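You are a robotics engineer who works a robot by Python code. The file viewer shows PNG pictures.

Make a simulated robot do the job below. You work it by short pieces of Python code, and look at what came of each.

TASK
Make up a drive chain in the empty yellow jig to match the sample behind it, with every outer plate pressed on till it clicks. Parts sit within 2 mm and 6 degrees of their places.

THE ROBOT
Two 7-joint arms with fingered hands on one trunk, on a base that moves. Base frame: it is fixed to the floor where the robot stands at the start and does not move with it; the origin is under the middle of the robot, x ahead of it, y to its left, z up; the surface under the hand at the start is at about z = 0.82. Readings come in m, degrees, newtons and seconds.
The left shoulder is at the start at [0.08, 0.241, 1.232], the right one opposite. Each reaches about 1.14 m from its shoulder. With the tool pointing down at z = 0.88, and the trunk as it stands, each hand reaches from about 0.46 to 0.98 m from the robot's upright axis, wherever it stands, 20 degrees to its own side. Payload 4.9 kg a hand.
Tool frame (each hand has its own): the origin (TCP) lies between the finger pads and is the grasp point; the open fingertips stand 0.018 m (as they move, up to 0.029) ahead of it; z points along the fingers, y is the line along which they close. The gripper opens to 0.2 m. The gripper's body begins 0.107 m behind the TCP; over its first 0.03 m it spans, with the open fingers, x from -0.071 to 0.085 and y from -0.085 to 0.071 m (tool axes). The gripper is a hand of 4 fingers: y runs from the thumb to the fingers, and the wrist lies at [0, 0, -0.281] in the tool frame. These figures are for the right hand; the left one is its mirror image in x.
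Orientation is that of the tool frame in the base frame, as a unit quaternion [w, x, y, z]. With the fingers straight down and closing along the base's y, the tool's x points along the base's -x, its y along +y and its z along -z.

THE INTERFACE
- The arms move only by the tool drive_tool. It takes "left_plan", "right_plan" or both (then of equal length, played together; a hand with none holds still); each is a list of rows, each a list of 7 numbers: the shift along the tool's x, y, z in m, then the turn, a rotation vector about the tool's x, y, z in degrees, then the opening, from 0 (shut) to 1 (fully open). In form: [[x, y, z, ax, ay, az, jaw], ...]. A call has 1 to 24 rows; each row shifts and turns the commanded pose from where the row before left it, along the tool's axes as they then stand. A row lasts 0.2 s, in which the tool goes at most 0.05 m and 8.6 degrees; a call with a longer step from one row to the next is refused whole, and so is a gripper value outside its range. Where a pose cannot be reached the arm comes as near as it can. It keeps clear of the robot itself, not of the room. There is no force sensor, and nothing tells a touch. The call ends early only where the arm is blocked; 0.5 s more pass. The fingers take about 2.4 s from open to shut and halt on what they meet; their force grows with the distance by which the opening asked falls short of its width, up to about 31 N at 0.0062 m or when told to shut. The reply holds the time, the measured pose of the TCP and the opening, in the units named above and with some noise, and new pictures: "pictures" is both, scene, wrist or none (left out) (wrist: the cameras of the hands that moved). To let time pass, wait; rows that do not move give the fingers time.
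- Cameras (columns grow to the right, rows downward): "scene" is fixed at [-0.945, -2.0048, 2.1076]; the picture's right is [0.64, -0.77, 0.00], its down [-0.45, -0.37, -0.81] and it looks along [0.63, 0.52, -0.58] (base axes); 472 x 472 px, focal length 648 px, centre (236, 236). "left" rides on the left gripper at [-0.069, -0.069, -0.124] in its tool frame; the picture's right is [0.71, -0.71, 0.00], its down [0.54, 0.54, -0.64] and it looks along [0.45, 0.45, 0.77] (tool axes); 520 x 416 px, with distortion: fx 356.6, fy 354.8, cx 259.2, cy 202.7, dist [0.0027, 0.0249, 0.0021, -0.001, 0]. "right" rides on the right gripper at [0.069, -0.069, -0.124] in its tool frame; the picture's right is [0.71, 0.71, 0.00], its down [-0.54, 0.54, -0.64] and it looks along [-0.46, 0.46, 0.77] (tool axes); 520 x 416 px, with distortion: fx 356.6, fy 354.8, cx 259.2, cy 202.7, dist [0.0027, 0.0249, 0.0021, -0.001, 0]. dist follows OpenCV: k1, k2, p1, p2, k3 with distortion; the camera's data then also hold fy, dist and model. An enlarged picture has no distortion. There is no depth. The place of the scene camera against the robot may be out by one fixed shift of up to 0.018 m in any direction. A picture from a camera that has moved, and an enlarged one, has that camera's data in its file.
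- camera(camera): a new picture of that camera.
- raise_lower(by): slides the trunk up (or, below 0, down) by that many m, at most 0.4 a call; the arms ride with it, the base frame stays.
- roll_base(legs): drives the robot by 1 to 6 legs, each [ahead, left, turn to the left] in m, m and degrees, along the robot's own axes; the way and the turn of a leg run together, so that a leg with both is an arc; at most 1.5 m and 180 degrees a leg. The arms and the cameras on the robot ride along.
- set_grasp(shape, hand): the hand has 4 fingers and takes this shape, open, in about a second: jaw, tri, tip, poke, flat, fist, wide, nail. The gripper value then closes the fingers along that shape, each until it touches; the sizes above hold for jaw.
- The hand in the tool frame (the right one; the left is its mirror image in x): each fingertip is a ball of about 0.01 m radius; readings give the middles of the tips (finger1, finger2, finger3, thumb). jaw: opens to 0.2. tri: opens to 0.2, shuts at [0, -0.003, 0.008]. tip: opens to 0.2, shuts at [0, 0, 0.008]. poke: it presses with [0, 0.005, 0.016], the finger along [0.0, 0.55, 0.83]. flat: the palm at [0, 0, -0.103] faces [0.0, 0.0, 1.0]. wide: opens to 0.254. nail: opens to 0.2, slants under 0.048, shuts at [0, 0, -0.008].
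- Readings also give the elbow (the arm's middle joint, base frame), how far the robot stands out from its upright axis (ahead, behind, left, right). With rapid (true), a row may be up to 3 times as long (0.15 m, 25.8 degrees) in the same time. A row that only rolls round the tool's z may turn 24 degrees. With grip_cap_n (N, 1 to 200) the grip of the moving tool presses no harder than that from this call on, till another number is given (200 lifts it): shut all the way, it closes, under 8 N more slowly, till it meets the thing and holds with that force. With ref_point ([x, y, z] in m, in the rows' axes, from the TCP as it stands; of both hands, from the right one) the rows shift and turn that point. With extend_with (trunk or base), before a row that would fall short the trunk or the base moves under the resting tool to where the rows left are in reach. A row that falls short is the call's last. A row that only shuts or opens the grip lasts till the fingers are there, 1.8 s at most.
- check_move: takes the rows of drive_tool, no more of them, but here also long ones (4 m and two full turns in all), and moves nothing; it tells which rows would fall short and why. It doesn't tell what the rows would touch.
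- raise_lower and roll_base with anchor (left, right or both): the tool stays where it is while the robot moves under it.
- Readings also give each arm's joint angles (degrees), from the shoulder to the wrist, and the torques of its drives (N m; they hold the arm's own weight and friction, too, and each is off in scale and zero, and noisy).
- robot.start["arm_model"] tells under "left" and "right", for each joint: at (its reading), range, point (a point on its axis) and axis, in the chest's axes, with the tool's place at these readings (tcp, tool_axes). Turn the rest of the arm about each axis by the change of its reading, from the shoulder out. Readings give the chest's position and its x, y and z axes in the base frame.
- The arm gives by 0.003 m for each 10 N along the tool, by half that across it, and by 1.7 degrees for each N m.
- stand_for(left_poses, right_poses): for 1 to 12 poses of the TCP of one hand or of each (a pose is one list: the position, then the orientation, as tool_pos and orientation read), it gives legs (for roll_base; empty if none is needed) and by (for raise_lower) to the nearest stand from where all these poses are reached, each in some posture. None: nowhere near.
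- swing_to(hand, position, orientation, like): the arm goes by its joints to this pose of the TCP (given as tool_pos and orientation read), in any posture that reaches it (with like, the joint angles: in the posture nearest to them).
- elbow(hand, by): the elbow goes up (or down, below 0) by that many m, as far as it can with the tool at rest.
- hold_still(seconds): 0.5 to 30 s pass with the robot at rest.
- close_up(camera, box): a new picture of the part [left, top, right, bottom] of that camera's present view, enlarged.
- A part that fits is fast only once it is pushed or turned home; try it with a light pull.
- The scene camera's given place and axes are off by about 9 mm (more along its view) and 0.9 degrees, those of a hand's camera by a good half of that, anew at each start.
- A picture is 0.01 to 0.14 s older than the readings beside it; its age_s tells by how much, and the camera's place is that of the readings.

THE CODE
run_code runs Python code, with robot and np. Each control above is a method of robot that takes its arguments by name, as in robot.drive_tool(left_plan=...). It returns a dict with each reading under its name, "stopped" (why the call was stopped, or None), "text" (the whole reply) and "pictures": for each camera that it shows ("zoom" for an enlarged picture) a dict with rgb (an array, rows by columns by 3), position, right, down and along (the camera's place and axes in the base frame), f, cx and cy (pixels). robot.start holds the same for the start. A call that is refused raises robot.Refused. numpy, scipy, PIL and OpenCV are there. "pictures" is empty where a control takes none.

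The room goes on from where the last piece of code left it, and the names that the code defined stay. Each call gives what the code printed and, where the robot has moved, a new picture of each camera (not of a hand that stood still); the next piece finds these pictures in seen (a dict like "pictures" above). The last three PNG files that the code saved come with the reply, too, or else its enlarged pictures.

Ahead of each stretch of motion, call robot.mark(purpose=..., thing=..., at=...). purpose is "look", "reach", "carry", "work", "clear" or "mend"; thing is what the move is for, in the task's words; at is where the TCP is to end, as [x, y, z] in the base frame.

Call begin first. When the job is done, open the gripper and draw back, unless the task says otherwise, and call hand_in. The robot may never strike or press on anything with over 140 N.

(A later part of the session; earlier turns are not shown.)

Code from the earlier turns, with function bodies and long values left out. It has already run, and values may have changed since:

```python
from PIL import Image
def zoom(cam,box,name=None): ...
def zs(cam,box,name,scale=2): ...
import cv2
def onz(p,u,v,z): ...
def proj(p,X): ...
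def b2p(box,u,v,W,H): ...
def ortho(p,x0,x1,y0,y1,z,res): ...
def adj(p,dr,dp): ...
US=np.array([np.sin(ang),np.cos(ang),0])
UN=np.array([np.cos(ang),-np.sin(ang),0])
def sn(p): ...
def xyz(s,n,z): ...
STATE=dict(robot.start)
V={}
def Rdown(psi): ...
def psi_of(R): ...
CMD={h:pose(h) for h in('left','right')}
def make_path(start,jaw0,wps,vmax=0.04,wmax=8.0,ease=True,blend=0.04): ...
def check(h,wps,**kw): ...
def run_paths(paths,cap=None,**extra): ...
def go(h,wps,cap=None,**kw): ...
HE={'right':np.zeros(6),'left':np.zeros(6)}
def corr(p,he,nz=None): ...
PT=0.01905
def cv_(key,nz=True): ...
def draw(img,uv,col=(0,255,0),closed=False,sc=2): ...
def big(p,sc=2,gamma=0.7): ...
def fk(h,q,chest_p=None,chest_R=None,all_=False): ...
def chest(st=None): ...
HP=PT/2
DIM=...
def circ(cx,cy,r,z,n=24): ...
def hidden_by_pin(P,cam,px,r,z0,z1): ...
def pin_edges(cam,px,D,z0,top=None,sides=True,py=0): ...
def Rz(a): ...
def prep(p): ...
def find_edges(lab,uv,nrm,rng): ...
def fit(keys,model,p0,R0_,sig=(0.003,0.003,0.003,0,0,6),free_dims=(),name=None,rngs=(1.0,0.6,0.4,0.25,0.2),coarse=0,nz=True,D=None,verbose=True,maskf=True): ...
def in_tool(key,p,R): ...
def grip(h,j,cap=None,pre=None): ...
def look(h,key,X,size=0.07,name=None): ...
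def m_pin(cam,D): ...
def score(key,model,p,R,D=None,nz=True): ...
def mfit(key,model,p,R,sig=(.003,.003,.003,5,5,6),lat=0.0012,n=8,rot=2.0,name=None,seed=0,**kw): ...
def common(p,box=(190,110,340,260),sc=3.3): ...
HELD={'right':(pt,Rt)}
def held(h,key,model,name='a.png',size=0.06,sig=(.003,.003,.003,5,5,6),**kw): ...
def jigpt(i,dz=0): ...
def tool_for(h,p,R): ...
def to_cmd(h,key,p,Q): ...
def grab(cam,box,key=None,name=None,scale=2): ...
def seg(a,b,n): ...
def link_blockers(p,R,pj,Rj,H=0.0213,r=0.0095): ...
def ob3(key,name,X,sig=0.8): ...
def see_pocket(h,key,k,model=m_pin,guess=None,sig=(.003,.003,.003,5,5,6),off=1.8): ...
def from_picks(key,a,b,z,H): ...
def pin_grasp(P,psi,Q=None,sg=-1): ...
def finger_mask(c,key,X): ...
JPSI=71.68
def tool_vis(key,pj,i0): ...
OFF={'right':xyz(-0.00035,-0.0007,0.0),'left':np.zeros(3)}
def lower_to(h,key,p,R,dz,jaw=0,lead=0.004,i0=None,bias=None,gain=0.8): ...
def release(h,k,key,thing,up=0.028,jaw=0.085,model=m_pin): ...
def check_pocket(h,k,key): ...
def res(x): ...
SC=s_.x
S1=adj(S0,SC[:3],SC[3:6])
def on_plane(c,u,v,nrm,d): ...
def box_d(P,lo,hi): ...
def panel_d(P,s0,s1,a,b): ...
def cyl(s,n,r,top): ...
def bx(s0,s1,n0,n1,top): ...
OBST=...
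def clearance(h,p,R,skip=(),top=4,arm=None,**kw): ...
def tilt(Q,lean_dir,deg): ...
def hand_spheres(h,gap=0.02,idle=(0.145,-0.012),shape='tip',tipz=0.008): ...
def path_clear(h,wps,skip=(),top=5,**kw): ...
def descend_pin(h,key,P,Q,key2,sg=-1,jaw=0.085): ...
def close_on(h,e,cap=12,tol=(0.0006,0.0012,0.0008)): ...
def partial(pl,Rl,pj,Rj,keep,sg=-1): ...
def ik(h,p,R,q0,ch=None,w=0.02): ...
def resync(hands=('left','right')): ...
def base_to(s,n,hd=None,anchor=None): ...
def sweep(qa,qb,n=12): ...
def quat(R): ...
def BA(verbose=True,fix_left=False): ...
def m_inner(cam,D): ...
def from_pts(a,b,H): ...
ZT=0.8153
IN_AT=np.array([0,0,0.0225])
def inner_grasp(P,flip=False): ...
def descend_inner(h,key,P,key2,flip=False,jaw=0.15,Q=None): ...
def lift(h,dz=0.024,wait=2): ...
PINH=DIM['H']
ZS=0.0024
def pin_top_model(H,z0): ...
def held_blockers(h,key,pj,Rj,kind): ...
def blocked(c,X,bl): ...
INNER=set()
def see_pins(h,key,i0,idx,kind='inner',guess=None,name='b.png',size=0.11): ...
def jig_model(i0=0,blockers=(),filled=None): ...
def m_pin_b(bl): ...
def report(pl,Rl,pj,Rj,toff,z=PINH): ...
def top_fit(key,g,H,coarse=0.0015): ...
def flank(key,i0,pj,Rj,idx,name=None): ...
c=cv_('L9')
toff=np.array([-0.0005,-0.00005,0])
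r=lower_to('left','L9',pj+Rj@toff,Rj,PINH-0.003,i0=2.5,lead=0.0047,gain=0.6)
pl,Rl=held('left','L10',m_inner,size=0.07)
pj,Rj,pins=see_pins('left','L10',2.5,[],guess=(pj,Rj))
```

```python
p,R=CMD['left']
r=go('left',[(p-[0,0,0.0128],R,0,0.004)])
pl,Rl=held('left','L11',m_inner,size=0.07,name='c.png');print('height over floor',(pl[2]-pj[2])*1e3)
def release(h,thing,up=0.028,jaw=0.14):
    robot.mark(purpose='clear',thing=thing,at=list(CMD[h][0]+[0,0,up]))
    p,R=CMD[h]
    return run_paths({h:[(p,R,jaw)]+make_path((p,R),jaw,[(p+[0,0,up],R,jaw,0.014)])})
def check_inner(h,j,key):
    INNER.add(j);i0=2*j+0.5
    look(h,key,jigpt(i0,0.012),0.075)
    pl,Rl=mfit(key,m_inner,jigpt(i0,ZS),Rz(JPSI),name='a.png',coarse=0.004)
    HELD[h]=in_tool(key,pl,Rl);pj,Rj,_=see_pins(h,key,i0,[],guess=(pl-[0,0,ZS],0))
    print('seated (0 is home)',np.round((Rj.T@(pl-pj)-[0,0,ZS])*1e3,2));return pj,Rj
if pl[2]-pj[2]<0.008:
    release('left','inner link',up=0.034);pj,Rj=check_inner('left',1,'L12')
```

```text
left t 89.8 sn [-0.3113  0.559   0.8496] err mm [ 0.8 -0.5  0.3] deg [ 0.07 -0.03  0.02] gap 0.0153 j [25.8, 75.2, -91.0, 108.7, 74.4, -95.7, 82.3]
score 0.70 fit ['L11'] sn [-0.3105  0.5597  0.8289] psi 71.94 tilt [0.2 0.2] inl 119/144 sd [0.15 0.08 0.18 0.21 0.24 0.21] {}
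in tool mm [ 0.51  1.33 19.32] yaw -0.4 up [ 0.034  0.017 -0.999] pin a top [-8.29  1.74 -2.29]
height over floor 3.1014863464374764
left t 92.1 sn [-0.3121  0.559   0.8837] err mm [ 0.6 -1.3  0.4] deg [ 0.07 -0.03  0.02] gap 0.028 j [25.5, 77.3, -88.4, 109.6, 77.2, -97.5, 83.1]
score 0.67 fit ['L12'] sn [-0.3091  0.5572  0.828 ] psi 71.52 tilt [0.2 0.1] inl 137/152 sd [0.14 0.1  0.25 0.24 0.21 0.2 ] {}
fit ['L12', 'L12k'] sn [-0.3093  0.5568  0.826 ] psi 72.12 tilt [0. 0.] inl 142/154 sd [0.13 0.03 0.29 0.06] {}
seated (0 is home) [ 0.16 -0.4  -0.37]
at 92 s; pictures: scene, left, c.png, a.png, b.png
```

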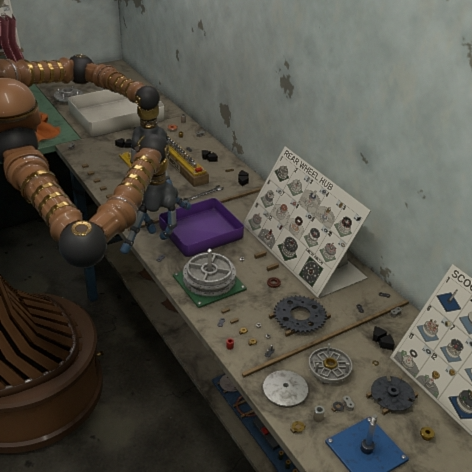

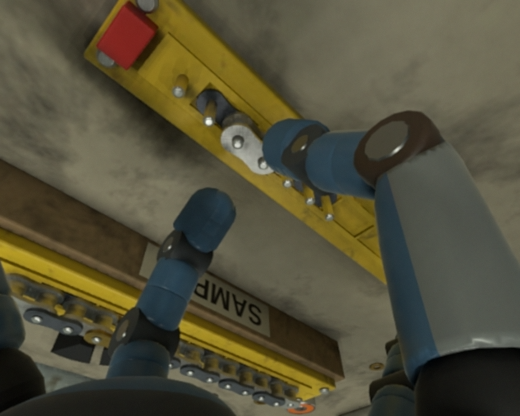

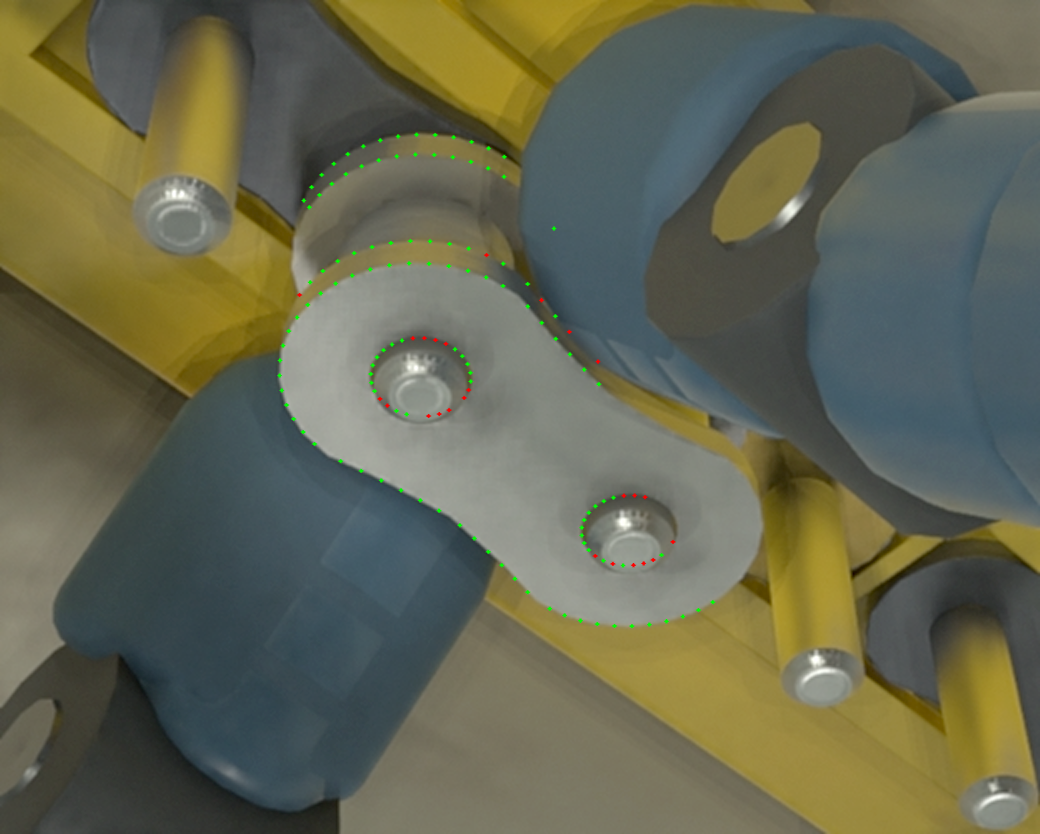

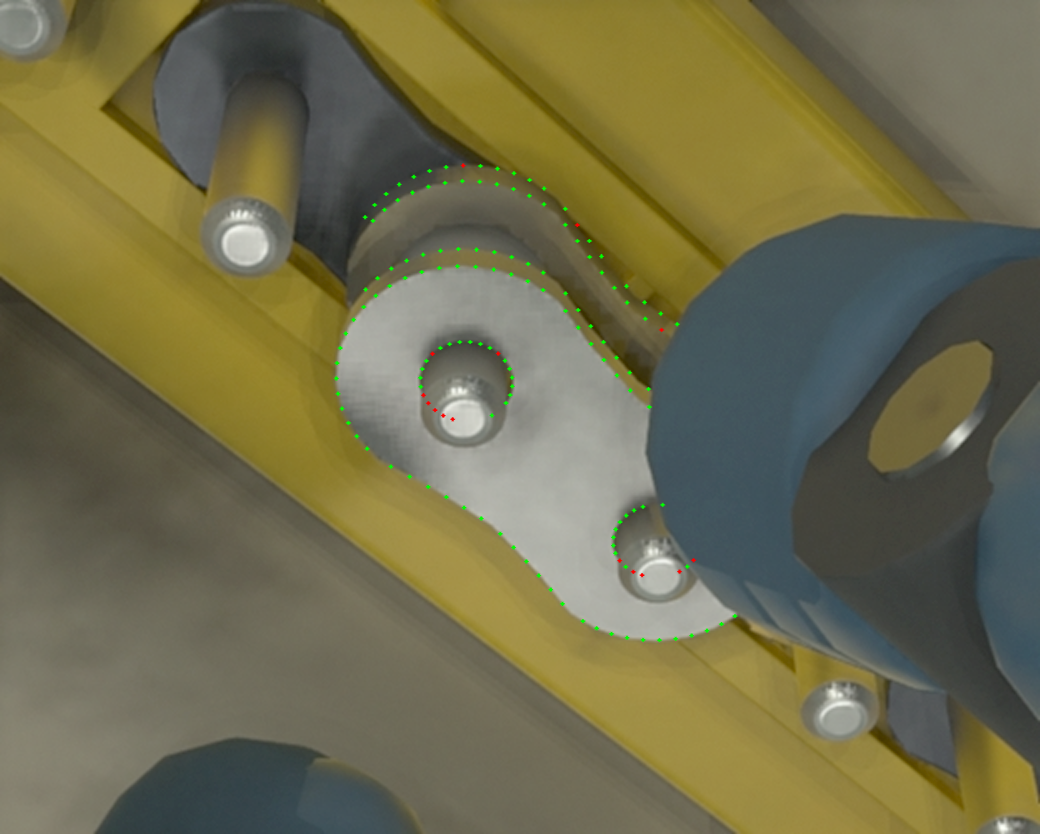

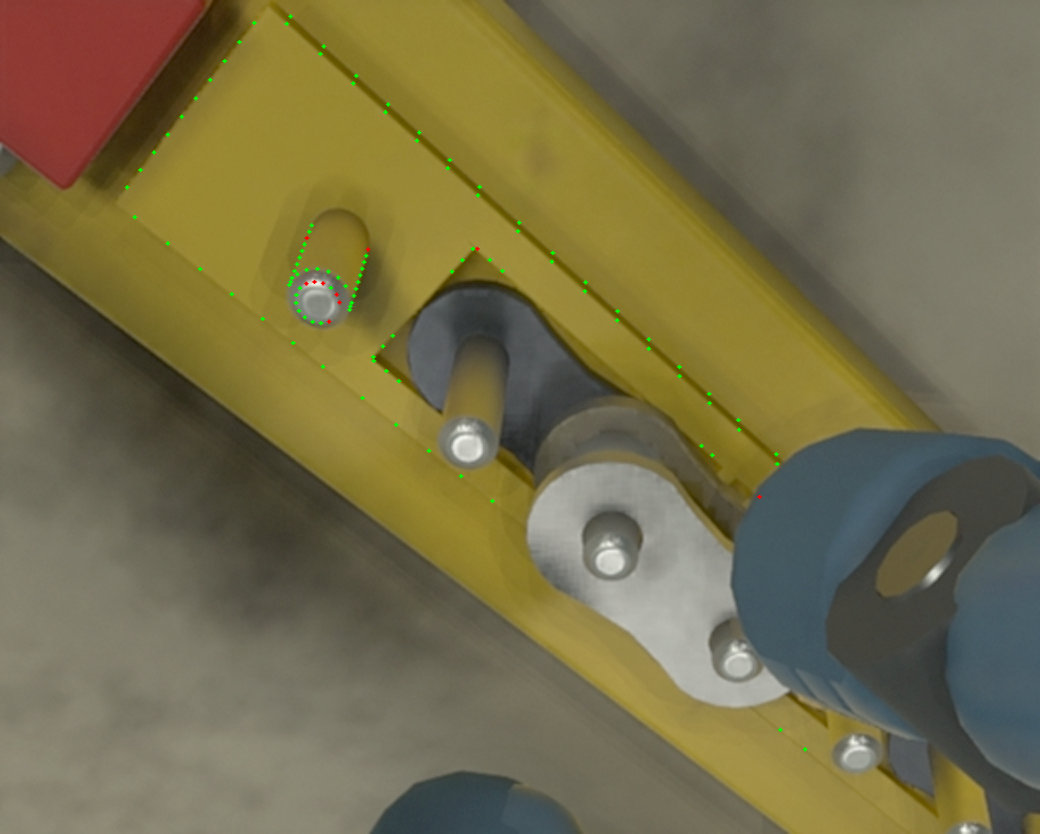

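```python
c=cv_('L12')
for i,uv in((0,(25,22)),(1,(244,243)),(2,(464,418)),(3,(658,577)),(4,(840,717))): print(i,np.round(Rj.T@(onz(c,uv[0]/2,uv[1]/2,pj[2]+(PINH if i else DIM['eH']))-pj)*1e3-[(i-2.5)*19.05,0,0],2))
BX=[50,42.5,170,162.5]
fr=onz(S1,*b2p(BX,330,741,944,944),ZT);br=onz(S1,*b2p(BX,903,612,944,944),ZT);print('feet',sn(fr),sn(br))
for z in(0.875,0.88,0.885):
    print(z,[np.round(sn(onz(S1,*b2p(BX,*uv,944,944),z))[:2],3) for uv in[(322,629),(901,497),(697,322),(143,437)]],
      'R0',[np.round(sn(onz(cv_('R0'),*uv,z))[:2],3) for uv in[(206,307),(285,386),(466,226)]],'L2',np.round(sn(onz(cv_('L2'),192.5,217,z))[:2],3),'L3',[np.round(sn(onz(cv_('L3'),*uv,z))[:2],3) for uv in[(323.5,387.5),(450,195)]])
im=np.ascontiguousarray(ortho(cv_('L2'),0.35,0.95,-0.2,0.4,0.881,0.0007));im2=np.ascontiguousarray(ortho(cv_('R0'),0.35,0.95,-0.2,0.4,0.881,0.0007))
def sn_view(c,s0,s1,n0,n1,z,res,step=0.05,gamma=0.7):
    S_,N_=np.meshgrid(np.arange(s1,s0,-res),np.arange(n1,n0,-res));P=S_.reshape(-1,1)*US+N_.reshape(-1,1)*UN+[0,0,z]
    uv=proj(c,P).astype(np.float32);uv[((P-c['position'])@c['along'])<0.02]=-99;uv=uv.reshape(*S_.shape,2)
    im=cv2.remap(c['rgb'],uv[...,0]-.5,uv[...,1]-.5,cv2.INTER_CUBIC);im=np.ascontiguousarray((255*(im/255.)**gamma).astype(np.uint8))
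    for s in np.arange(np.ceil(s0/step)*step,s1,step):
        u=int((s1-s)/res);cv2.putText(im,'%.2f'%s,(u+2,12),0,0.4,(0,255,255))
        for n in np.arange(np.ceil(n0/step)*step,n1,step):
            v=int((n1-n)/res);cv2.drawMarker(im,(u,v),(0,255,255),cv2.MARKER_CROSS,7,1);cv2.putText(im,'%.2f'%n,(2,v-2),0,0.4,(255,255,0))
    return im
Image.fromarray(np.hstack([sn_view(cv_(k),0.05,0.47,0.4,0.95,0.881,0.0008) for k in('L2','R0')])).save('a.png')
```

```text
0 [ 0.33  0.42 18.  ]
1 [-0.19 -0.36 21.31]
2 [-0.06 -0.22 21.31]
3 [-0.15 -0.38 21.31]
4 [-0.26  0.05 21.31]
feet [0.12759293 0.49829501 0.8153    ] [0.12414836 0.8287593  0.8153    ]
0.875 [array([0.136, 0.503]), array([0.141, 0.838]), array([0.401, 0.835]), array([0.396, 0.5  ])] R0 [array([0.138, 0.835]), array([0.41 , 0.837]), array([0.134, 0.499])] L2 [0.133 0.486] L3 [array([0.132, 0.85 ]), array([0.131, 0.501])]
0.88 [array([0.127, 0.5  ]), array([0.132, 0.833]), array([0.391, 0.83 ]), array([0.386, 0.497])] R0 [array([0.131, 0.831]), array([0.399, 0.833]), array([0.128, 0.5  ])] L2 [0.129 0.488] L3 [array([0.128, 0.839]), array([0.127, 0.498])]
0.885 [array([0.117, 0.497]), array([0.122, 0.829]), array([0.38 , 0.826]), array([0.375, 0.494])] R0 [array([0.125, 0.827]), array([0.388, 0.828]), array([0.122, 0.502])] L2 [0.125 0.491] L3 [array([0.124, 0.827]), array([0.123, 0.494])]
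at 92 s; pictures: a.png
```

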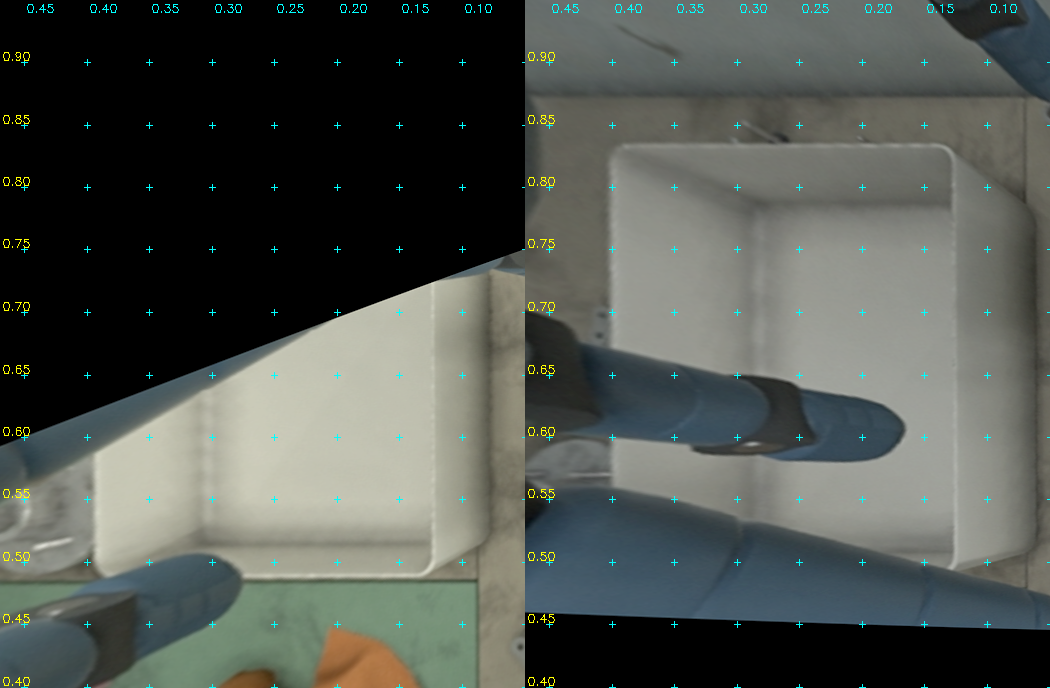

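```python
OBST['white']=lambda P:np.minimum.reduce([box_d(P,[0.121,0.488,0],[0.127,0.834,0.884]),box_d(P,[0.39,0.488,0],[0.397,0.834,0.884]),box_d(P,[0.121,0.488,0],[0.397,0.494,0.884]),box_d(P,[0.121,0.828,0],[0.397,0.834,0.884]),box_d(P,[0.121,0.488,0],[0.397,0.834,0.82])])
OBST['rag']=bx(0.2,0.33,0.24,0.41,0.87)
OBST['cloths']=bx(0.48,0.8,-0.2,0.42,1.3)
def inner_grasp(P,dpsi=0,xl=0,Q=None):
    """pinch at xl along the link, the hand turned dpsi against it"""
    Q=Rdown(psi_of(P[1])+dpsi) if Q is None else Q
    return P[0]+P[1]@[xl,0,0.012]-Q@(IN_AT-[0,0,0.012]),Q
def descend_inner(h,key,P,key2,dpsi=0,xl=0,jaw=0.15,Q=None):
    gp,gQ=inner_grasp(P,dpsi,xl,Q);tp,tQ=to_cmd(h,key,gp,gQ);ax=-tQ[:,2]
    wps=[(tp+ax*0.015,tQ,jaw,0.008),(tp,tQ,jaw,0.006)];print(path_clear(h,wps));r=go(h,wps)
    look(h,key2,P[0]+[0,0,0.01],0.06)
    p_,R_=mfit(key2,m_inner,*P,sig=(.003,.003,.003,0,0,3),name='a.png');HELD[h]=in_tool(key2,p_,R_);pt,Rt=HELD[h]
    e=pt+Rt@[xl,0,0.012]-(IN_AT-[0,0,0.012]);print('error',np.round(e*1e3,2),r[h+'_fingertips']);return e
IN_AT=np.array([0.0004,0.001,0.0232])
I1=from_pts('I1a','I1b',DIM['iH']);gp,gQ=inner_grasp(I1,19,-HP);print(sn(gp),psi_of(gQ),clearance('left',gp,gQ,gap=0.03))
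robot.mark(purpose='reach',thing='inner link',at=list(gp))
p,R=CMD['left']
wps=[(xyz(-0.25,0.53,0.905),Rdown(68),0.15),(gp+[0,0,0.055]-0.02*US,gQ,0.15),(gp+[0,0,0.025],gQ,0.15,0.02)]
print(path_clear('left',wps),check('left',wps))
q,e=ik('left',gp,gQ,np.array(STATE['left_joint angles']));print(np.round(q),sn(fk('left',q,*chest(),all_=True)[2][3]))
r=go('left',wps);print(sn(np.array(r['left_elbow'])))
look('left','L13',I1[0]+[0,0,0.01],0.07)
I1=mfit('L13',m_inner,*I1,sig=(.003,.003,.003,0,0,3),coarse=0.004,name='a.png')
```

```text
[0.07270087 0.38433889 0.8382793 ] 38.89981630751182 table 3 white 14 rag 34 block0 73
14 rows; white 14 jig pins 23 jig 40 rag 40 block0 62 every row is in reach
left fingertips at the last pose, as now bent (base frame): [[0.274, -0.143, 0.877], [0.403, -0.07, 0.856], [0.5, 0.039, 0.875], [0.373, -0.033, 0.856]]
[  87.   88. -108.  139.   75.  -80.   21.] [0.37623677 0.11364612 1.20118112]
left t 95.3 sn [0.0743 0.3831 0.8632] err mm [-0.7  1.9 -0.1] deg [-0.15  0.07  0.25] gap 0.0296 j [89.9, 79.0, -100.2, 140.4, 75.1, -91.9, 18.5]
[0.37134562 0.09269347 1.1393    ]
score 0.81 fit ['L13'] sn [0.0783 0.3921 0.8161] psi 20.16 tilt [0. 0.] inl 178/185 sd [0.1  0.02 0.15 0.11] {}
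at 95 s; pictures: scene, left, a.png
```

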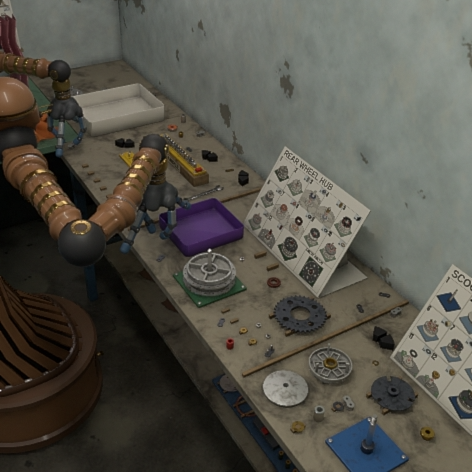

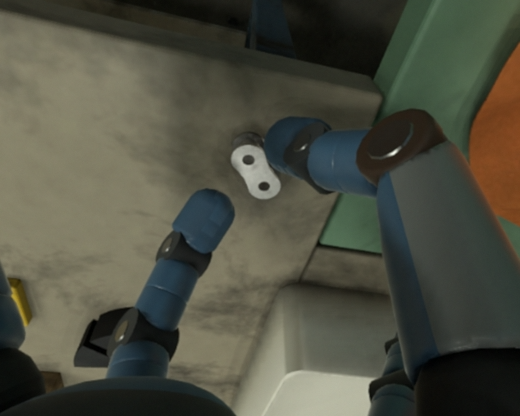

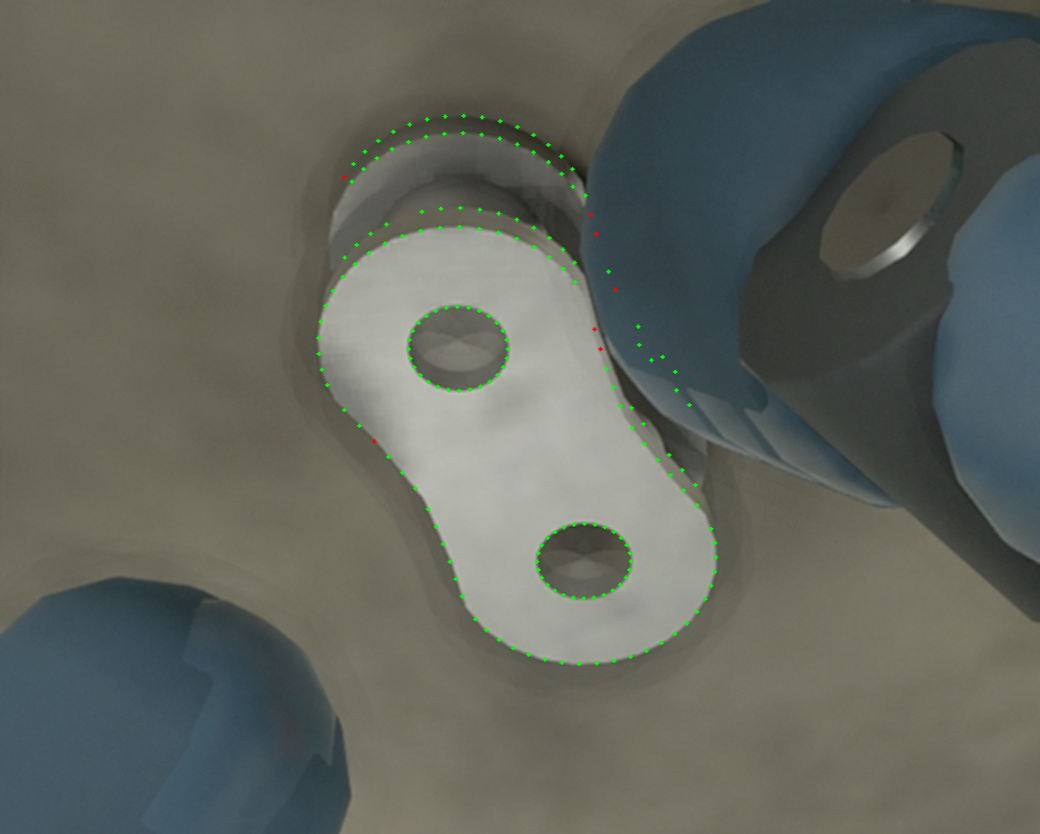

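```python
e=descend_inner('left','L13',I1,'L14',dpsi=19,xl=-HP)
if np.abs(e).max()<0.0022:
    close_on('left',e,cap=8,tol=(0.0008,0.0015,0.001))
    robot.mark(purpose='carry',thing='inner link',at=list(jigpt(0,0.024)))
    lift('left',wait=3);HELD['left']=(HELD['left'][0]-[0,0,0.004],HELD['left'][1]);held('left','L15',m_inner,name='b.png',lat=0.002,n=14,coarse=0.004)
```

```text
6 rows; white 13 rag 35 block0 72 block1 106 rubber0 109
left t 96.7 sn [0.0732 0.3857 0.8405] err mm [1.5 1.6 1.8] deg [-0.31 -0.11  0.26] gap 0.0296 j [89.9, 77.5, -103.3, 139.4, 71.7, -90.9, 18.2]
score 0.82 fit ['L14'] sn [0.0775 0.3917 0.8154] psi 20.09 tilt [0. 0.] inl 182/194 sd [0.09 0.02 0.12 0.11] {}
error [-0.51 -0.96  1.03] [[-0.1462, 0.0003, -0.0134], [0.0, 0.0243, 0.0086], [0.1443, -0.0002, -0.0101], [-0.0006, -0.0251, 0.0078]]
left t 97.8 sn [0.0725 0.3848 0.84  ] err mm [1.2 0.9 2.1] deg [-0.13  0.08  0.26] gap 0.0145 j [89.7, 77.5, -103.3, 139.4, 71.8, -91.1, 18.4]
tips [[-0.1462, 0.0003, -0.0134], [-0.0001, 0.0181, 0.0079], [0.1421, 0.0006, -0.0103], [0.0005, -0.0183, 0.0083]] tq [-0.7, 21.21, 11.82, 4.66, 0.25, -0.45, -0.04]
left t 100.1 sn [0.0713 0.3851 0.8626] err mm [ 1.1 -0.3  0.7] deg [0.2  0.19 0.26] gap 0.0002 j [89.3, 79.3, -100.4, 140.4, 75.2, -92.0, 19.2]
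[[-0.1462, 0.0003, -0.0134], [-0.0006, 0.009, 0.01], [0.1456, -0.0002, -0.0128], [-0.0003, -0.0076, 0.0096]]
score 0.10 fit ['L15'] sn [0.0799 0.3923 0.8472] psi 27.81 tilt [-0.2 -0.3] inl 18/21 sd [0.94 0.46 1.05 1.62 1.4  1.58] {}
in tool mm [12.76  4.29 15.97] yaw 11.3 up [ 0.005 -0.01  -1.   ] pin a top [ 3.52  2.23 -5.37]
at 100 s; pictures: scene, left, a.png, b.png
```

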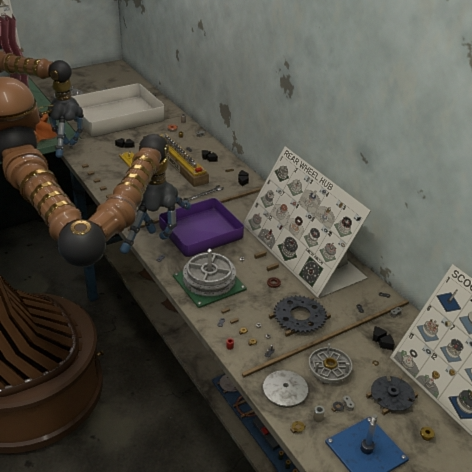

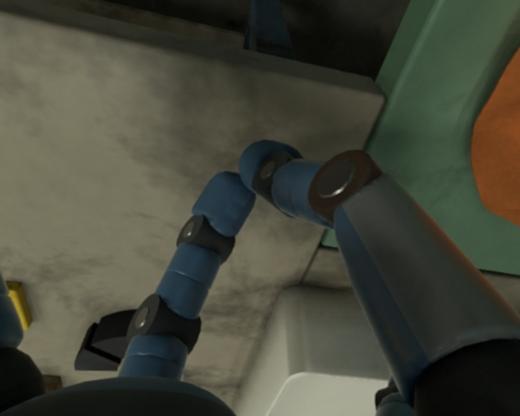

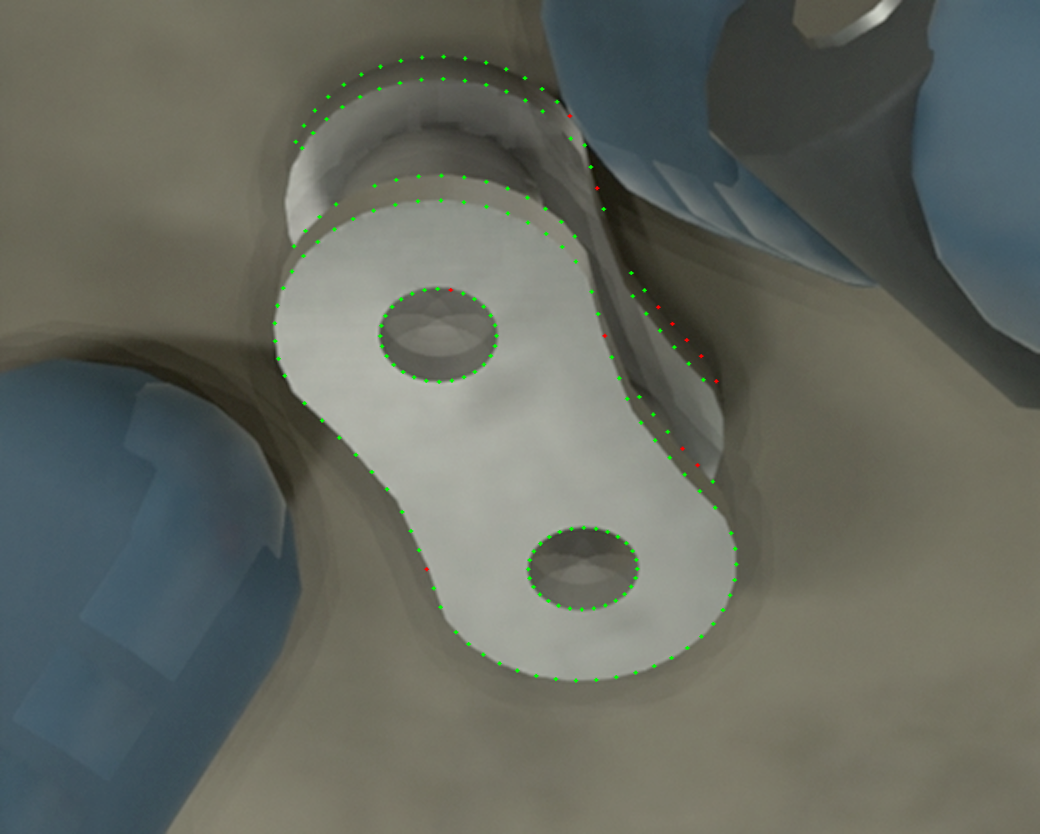

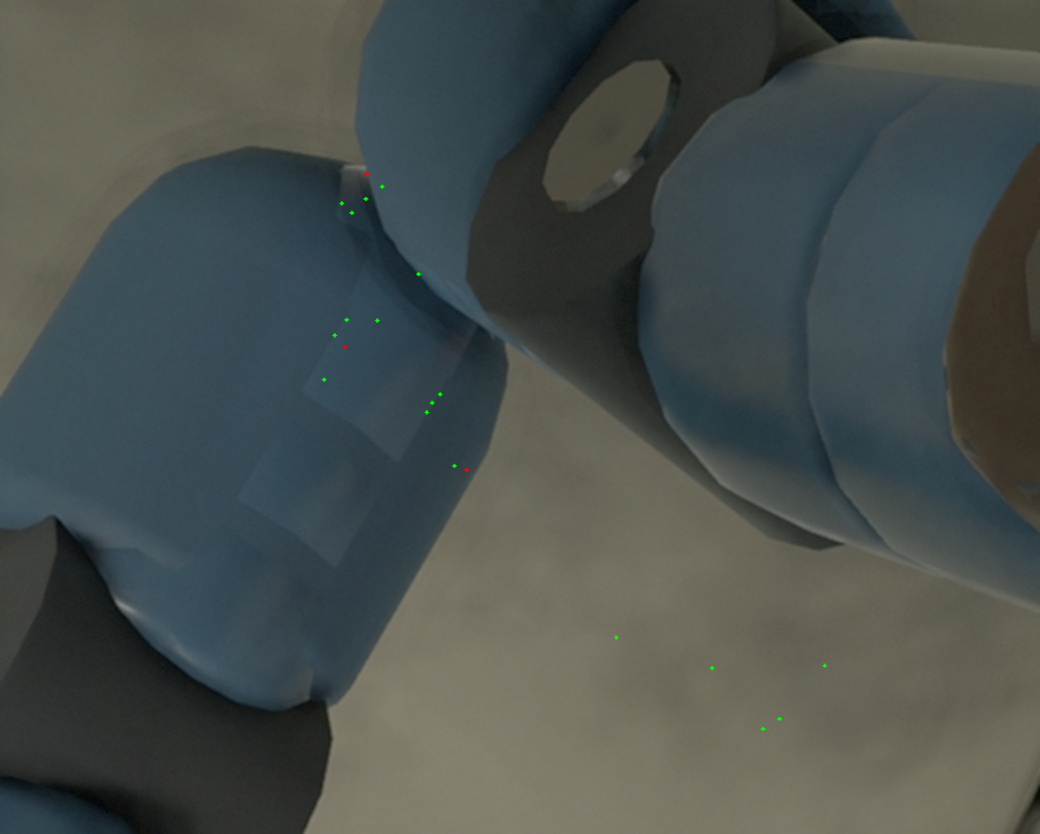

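```python
z=zs('scene',[30,95,130,195],'a.png')
grab('left',[0,0,520,416],'L15w');Image.fromarray(big(V['L15w'],2,0.6)).save('b.png')
p=zoom('scene',[0,130,200,450]);Image.fromarray(big(p,2,0.45)).save('c.png')
```

```text
at 100 s; pictures: a.png, b.png, c.png
```

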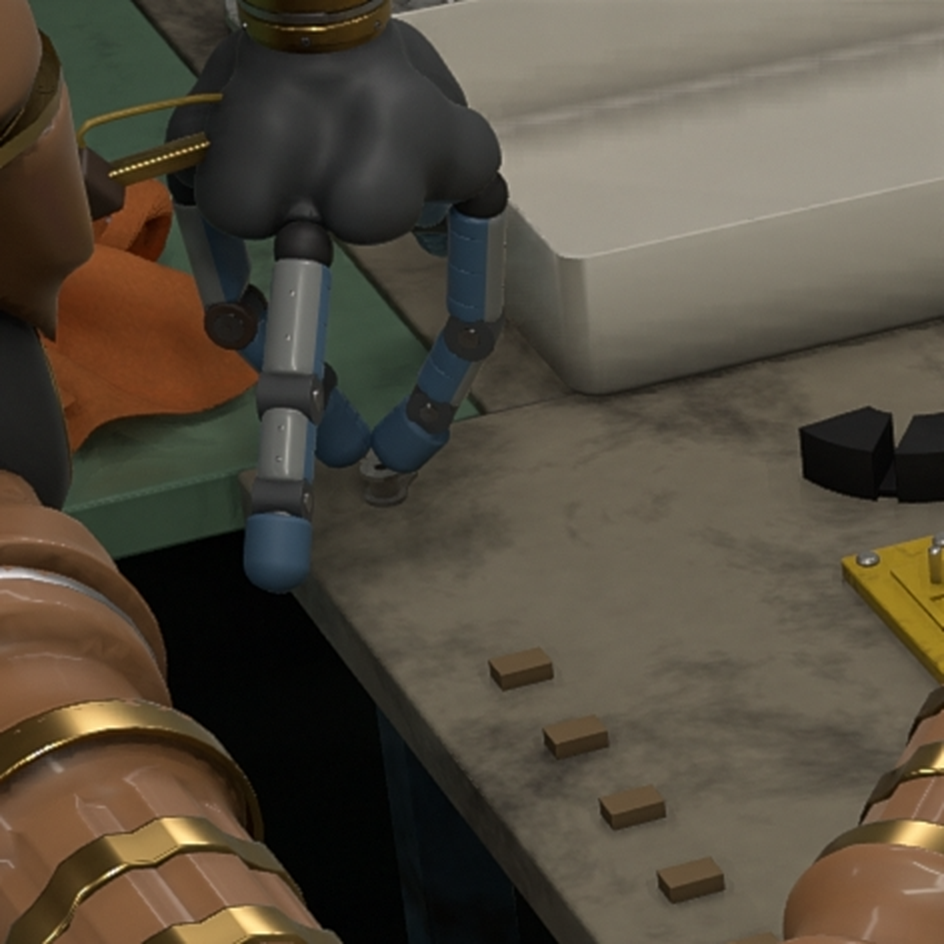

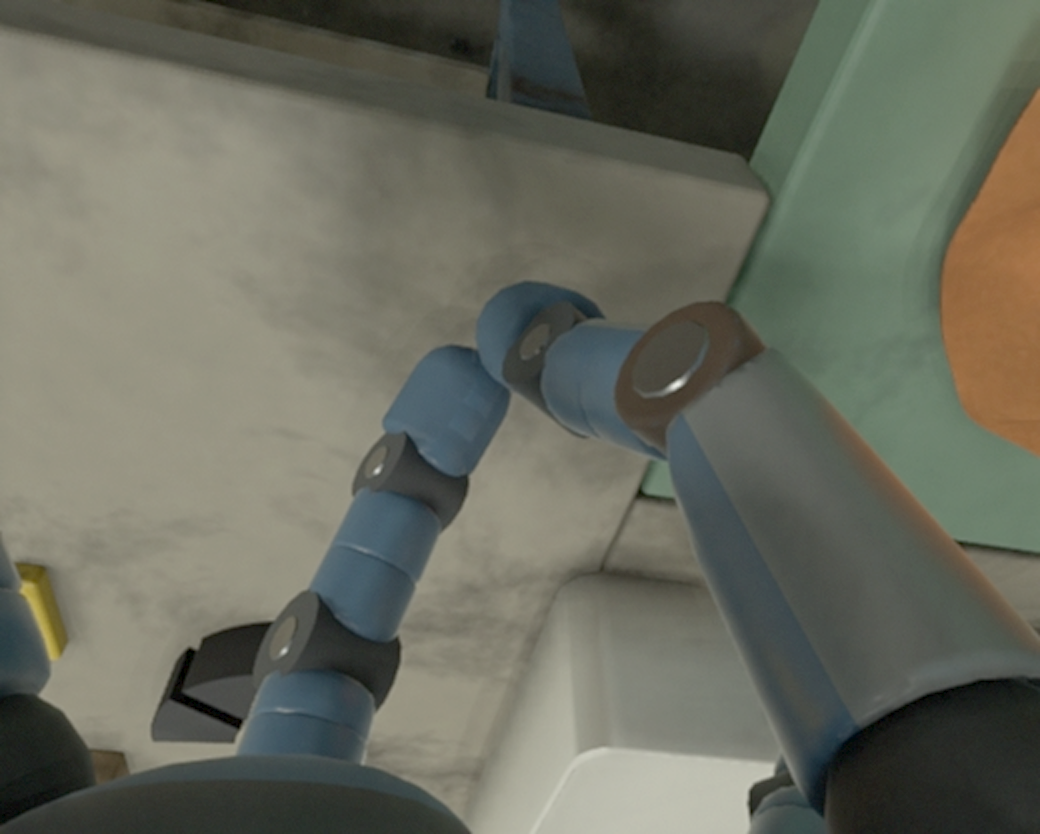

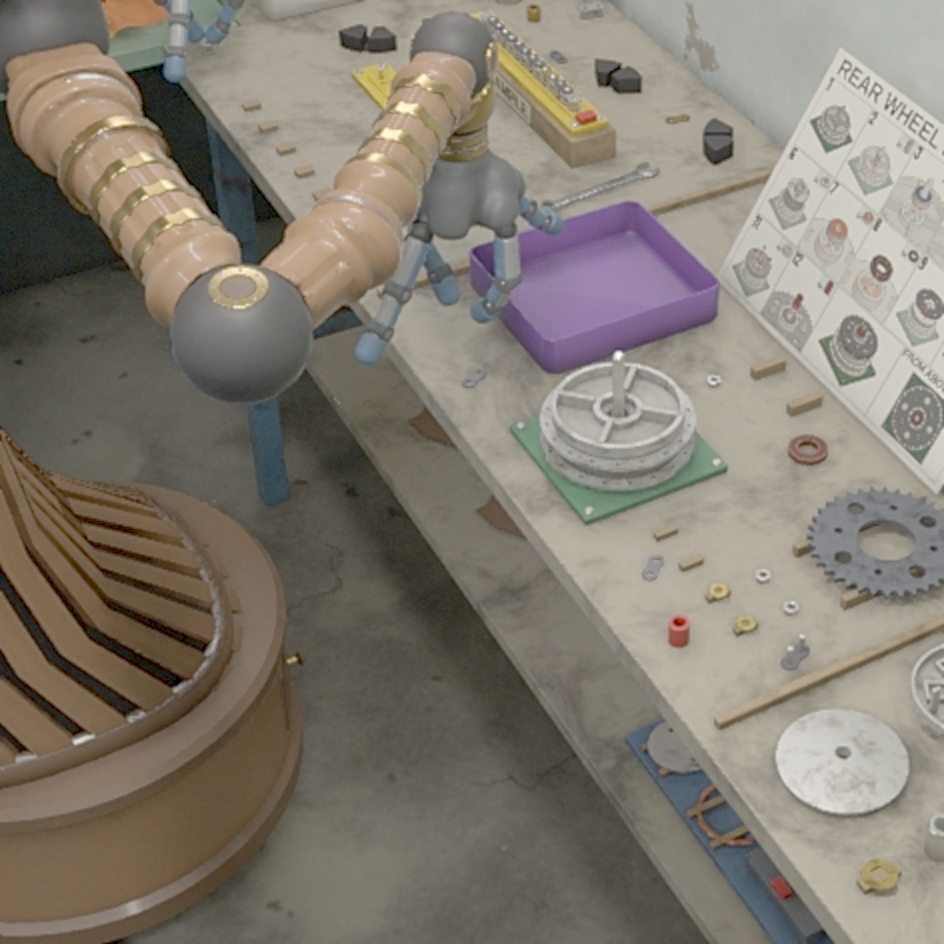

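```python
import inspect
for cam in ['scene','left','right']:
    c=robot.camera(camera=cam)['pictures'][cam]
    Image.fromarray(big(c)).save(cam+'.png')
print({k:STATE[k] for k in STATE if 'left' in k})
print(sn(CMD['left'][0]),psi_of(CMD['left'][1]))
```

```text
{'left_tool_pos': [0.388, -0.0533, 0.8626], 'left_orientation': [-0.004, 0.942, 0.335, -0.001], 'left_finger_gap': 0.0002, 'left_shape': 'tip', 'left_fingertips': [[-0.1462, 0.0003, -0.0134], [-0.0006, 0.009, 0.01], [0.1456, -0.0002, -0.0128], [-0.0003, -0.0076, 0.0096]], 'left_joint angles': [89.3, 79.3, -100.4, 140.4, 75.2, -92.0, 19.2], 'left_joint torques': [-1.04, 20.66, 13.11, 4.67, 0.12, 0.14, -0.12], 'left_elbow': [0.2033, 0.3235, 1.1434], 'trunk travel left (down, up)': [-0.249, 0.591], "left joints allow a turn about the tool's z of": [190.0, -160.0]}
[0.0712788  0.38392152 0.861873  ] 38.88946433266442
at 100 s; pictures: scene.png, left.png, right.png
```

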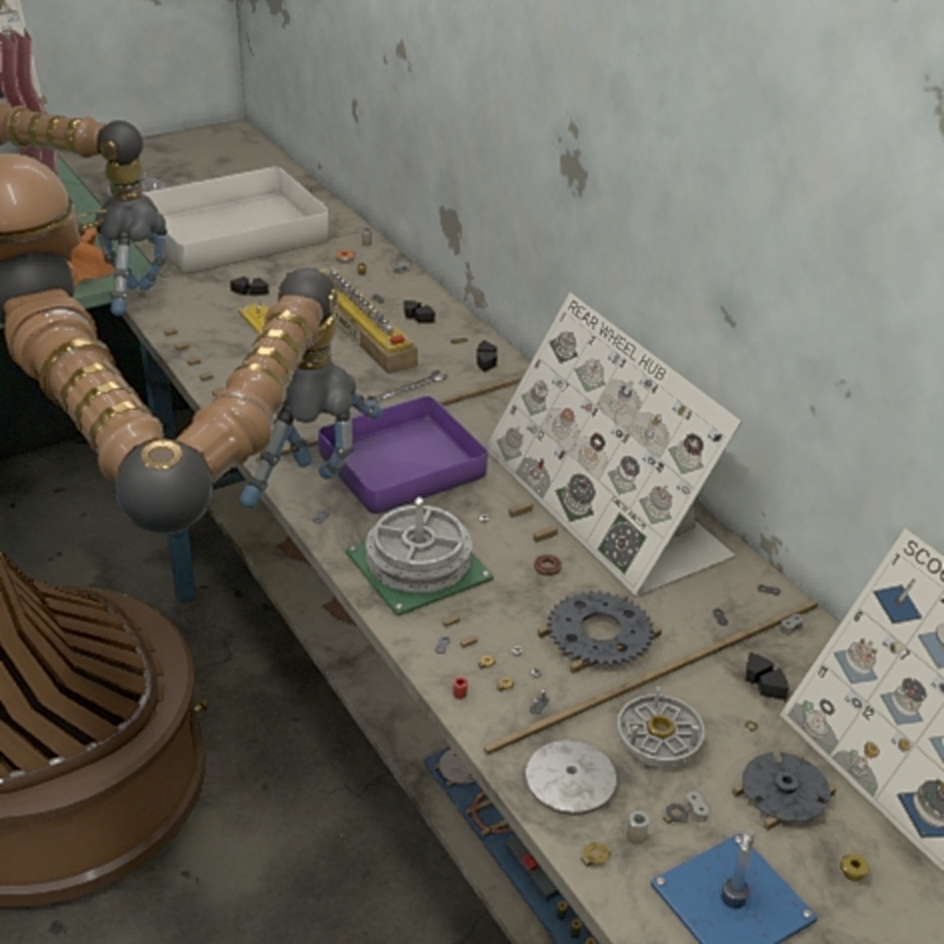

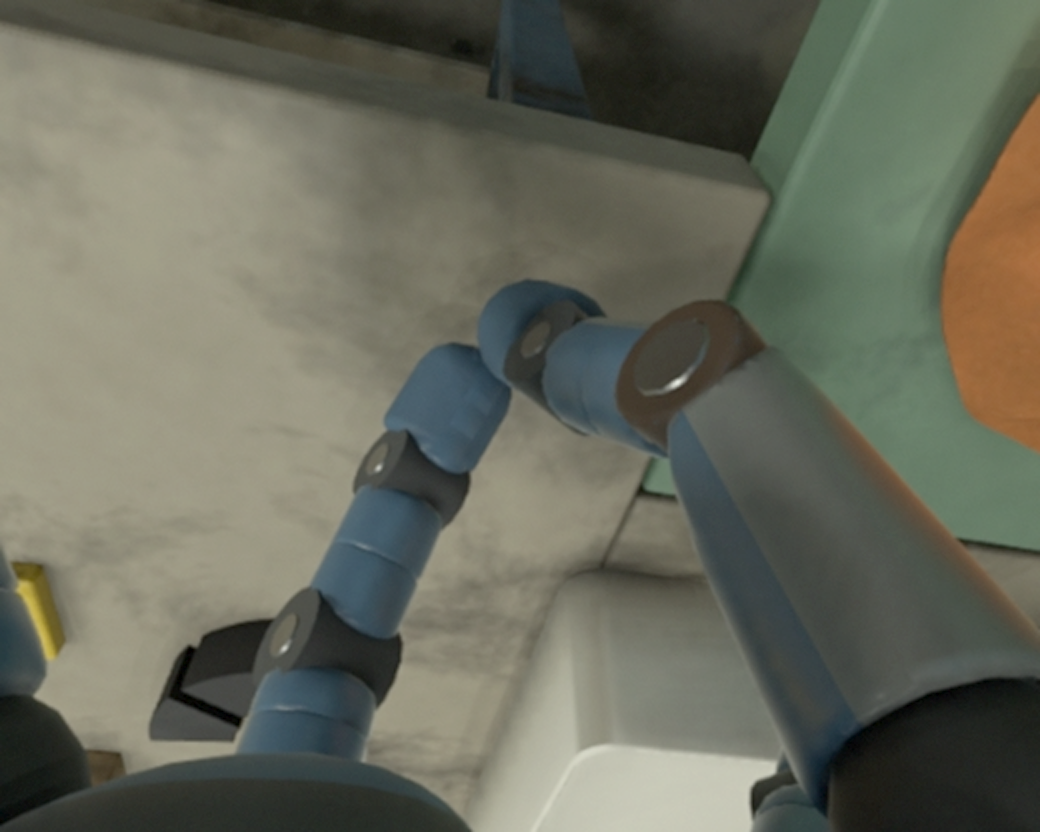

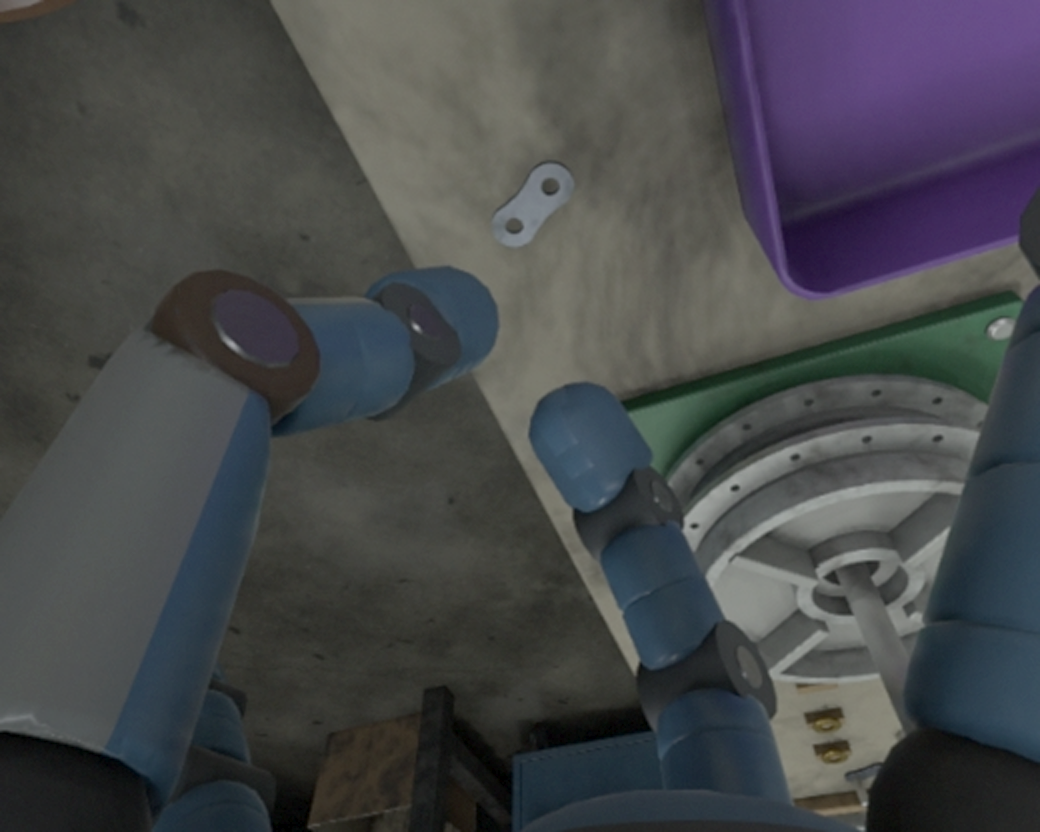

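```python
p=grab('left',[240,150,340,230],'L16','a.png')
c=cv_('L16')
q=zs('scene',[55,115,100,160],'b.png')
V['S_I1']=q
print(type(S1), SC)
```

```text
<class 'dict'> [-0.0440749  -0.00460475  0.01155677  0.00137296  0.0100861   0.00136491]
at 100 s; pictures: a.png, b.png
```

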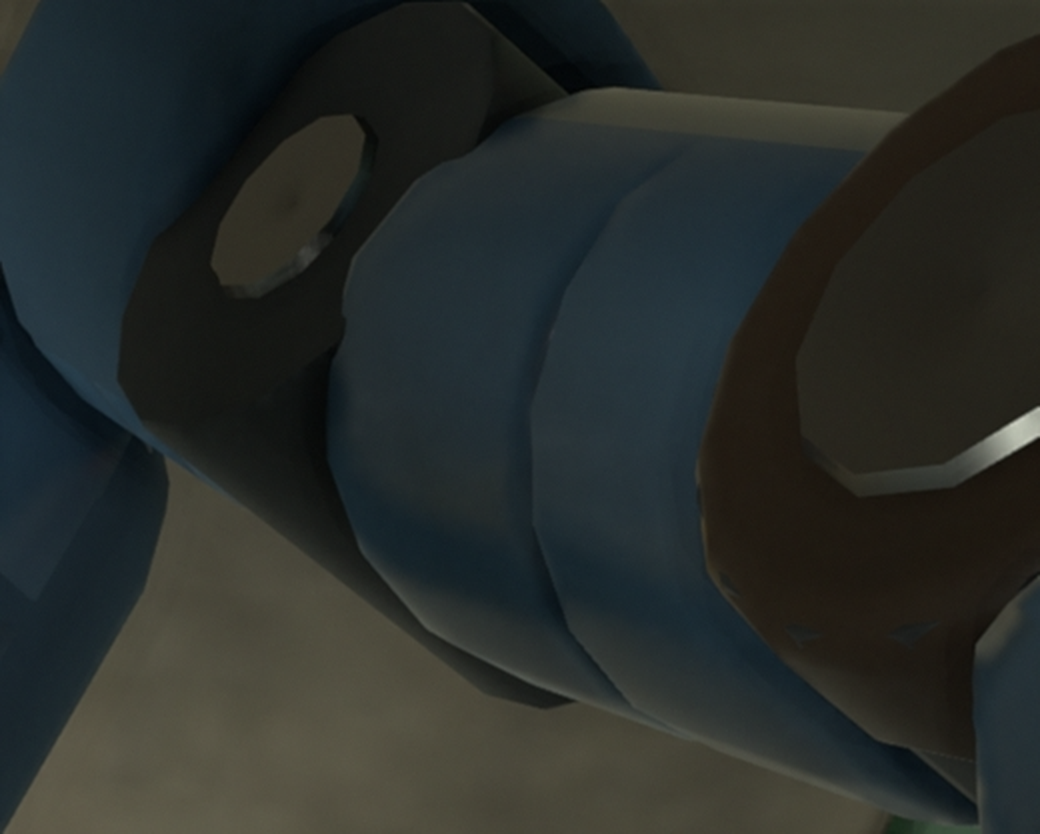

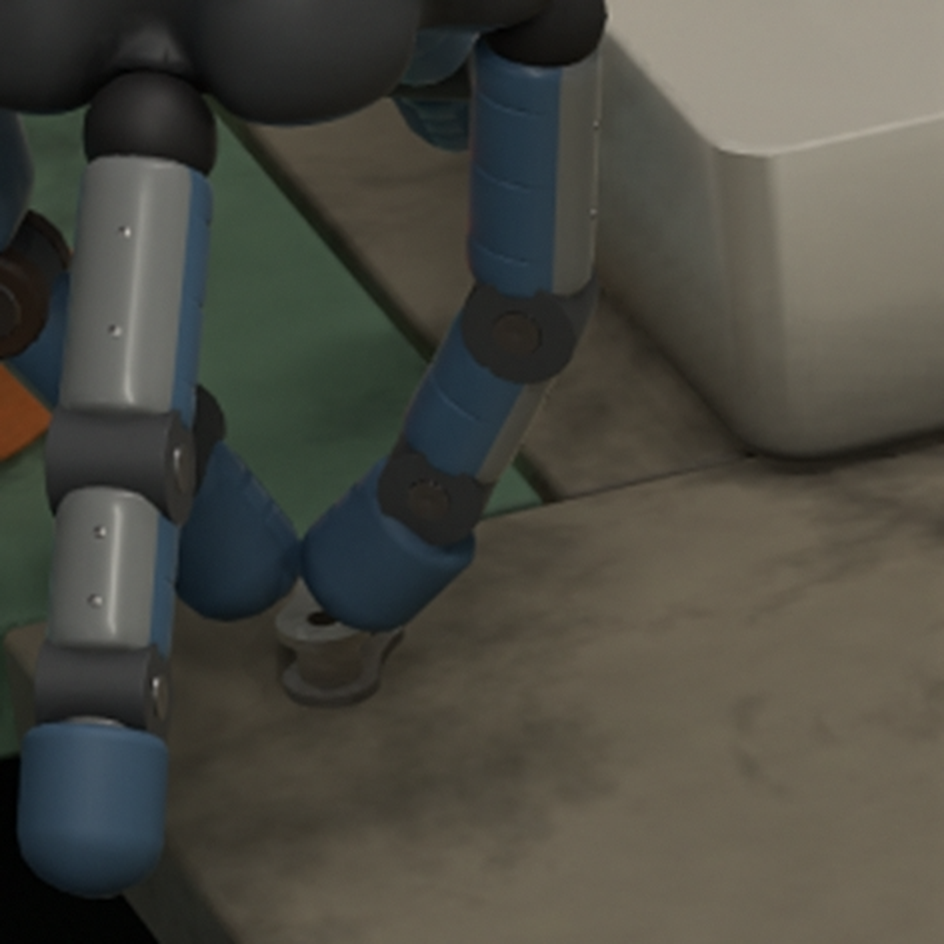

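```python
cS=adj(V['S_I1'],SC[:3],SC[3:6])
t,R=CMD['left']
for nm,x in [('f2',[0,0.009,0.0135]),('thumb',[0,-0.0076,0.0135]),('idle-',[-0.1462,0,-0.009])]:
    print(nm,proj(cS,t+R@np.array(x))*2)
print('hole',sn(onz(cS,322/2,619/2,ZT+0.0144)))
print('base front',sn(onz(cS,330/2,705/2,ZT)))
print('far lobe base right',sn(onz(cS,404/2,635/2,ZT+0.001)))
print(sn(cS['position']))
cL=cv_('L16');n_=corr(robot.camera(camera='left')['pictures']['left'],HE['left'])
for uv in [(540,330),(600,380),(680,400)]:
    print(uv,sn(onz(n_,uv[0]/2,uv[1]/2,ZT+0.007)))
print(HELD['left'], sn(t+R@HELD['left'][0]))
```

```text
f2 [[339.18685735 561.83212742]]
thumb [[251.05762816 557.5333832 ]]
idle- [[ 85.84028913 843.39331049]]
hole [0.07975094 0.39081643 0.8297    ]
base front [0.07281857 0.38816678 0.8153    ]
far lobe base right [0.09045663 0.40929758 0.8163    ]
[-2.19020284 -0.26893691  2.10896491]
(540, 330) [0.08302378 0.38852595 0.8223    ]
(600, 380) [0.10426043 0.40174466 0.8223    ]
(680, 400) [0.12983364 0.40392944 0.8223    ]
(array([0.01276396, 0.00429495, 0.01596599]), array([[ 0.98070898,  0.19541633,  0.00472862],
       [ 0.19545398, -0.98066607, -0.00958144],
       [ 0.00276482,  0.01032083, -0.99994292]])) [0.07972899 0.39440993 0.84590849]
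at 100 s; pictures: none, as the robot has not moved
```

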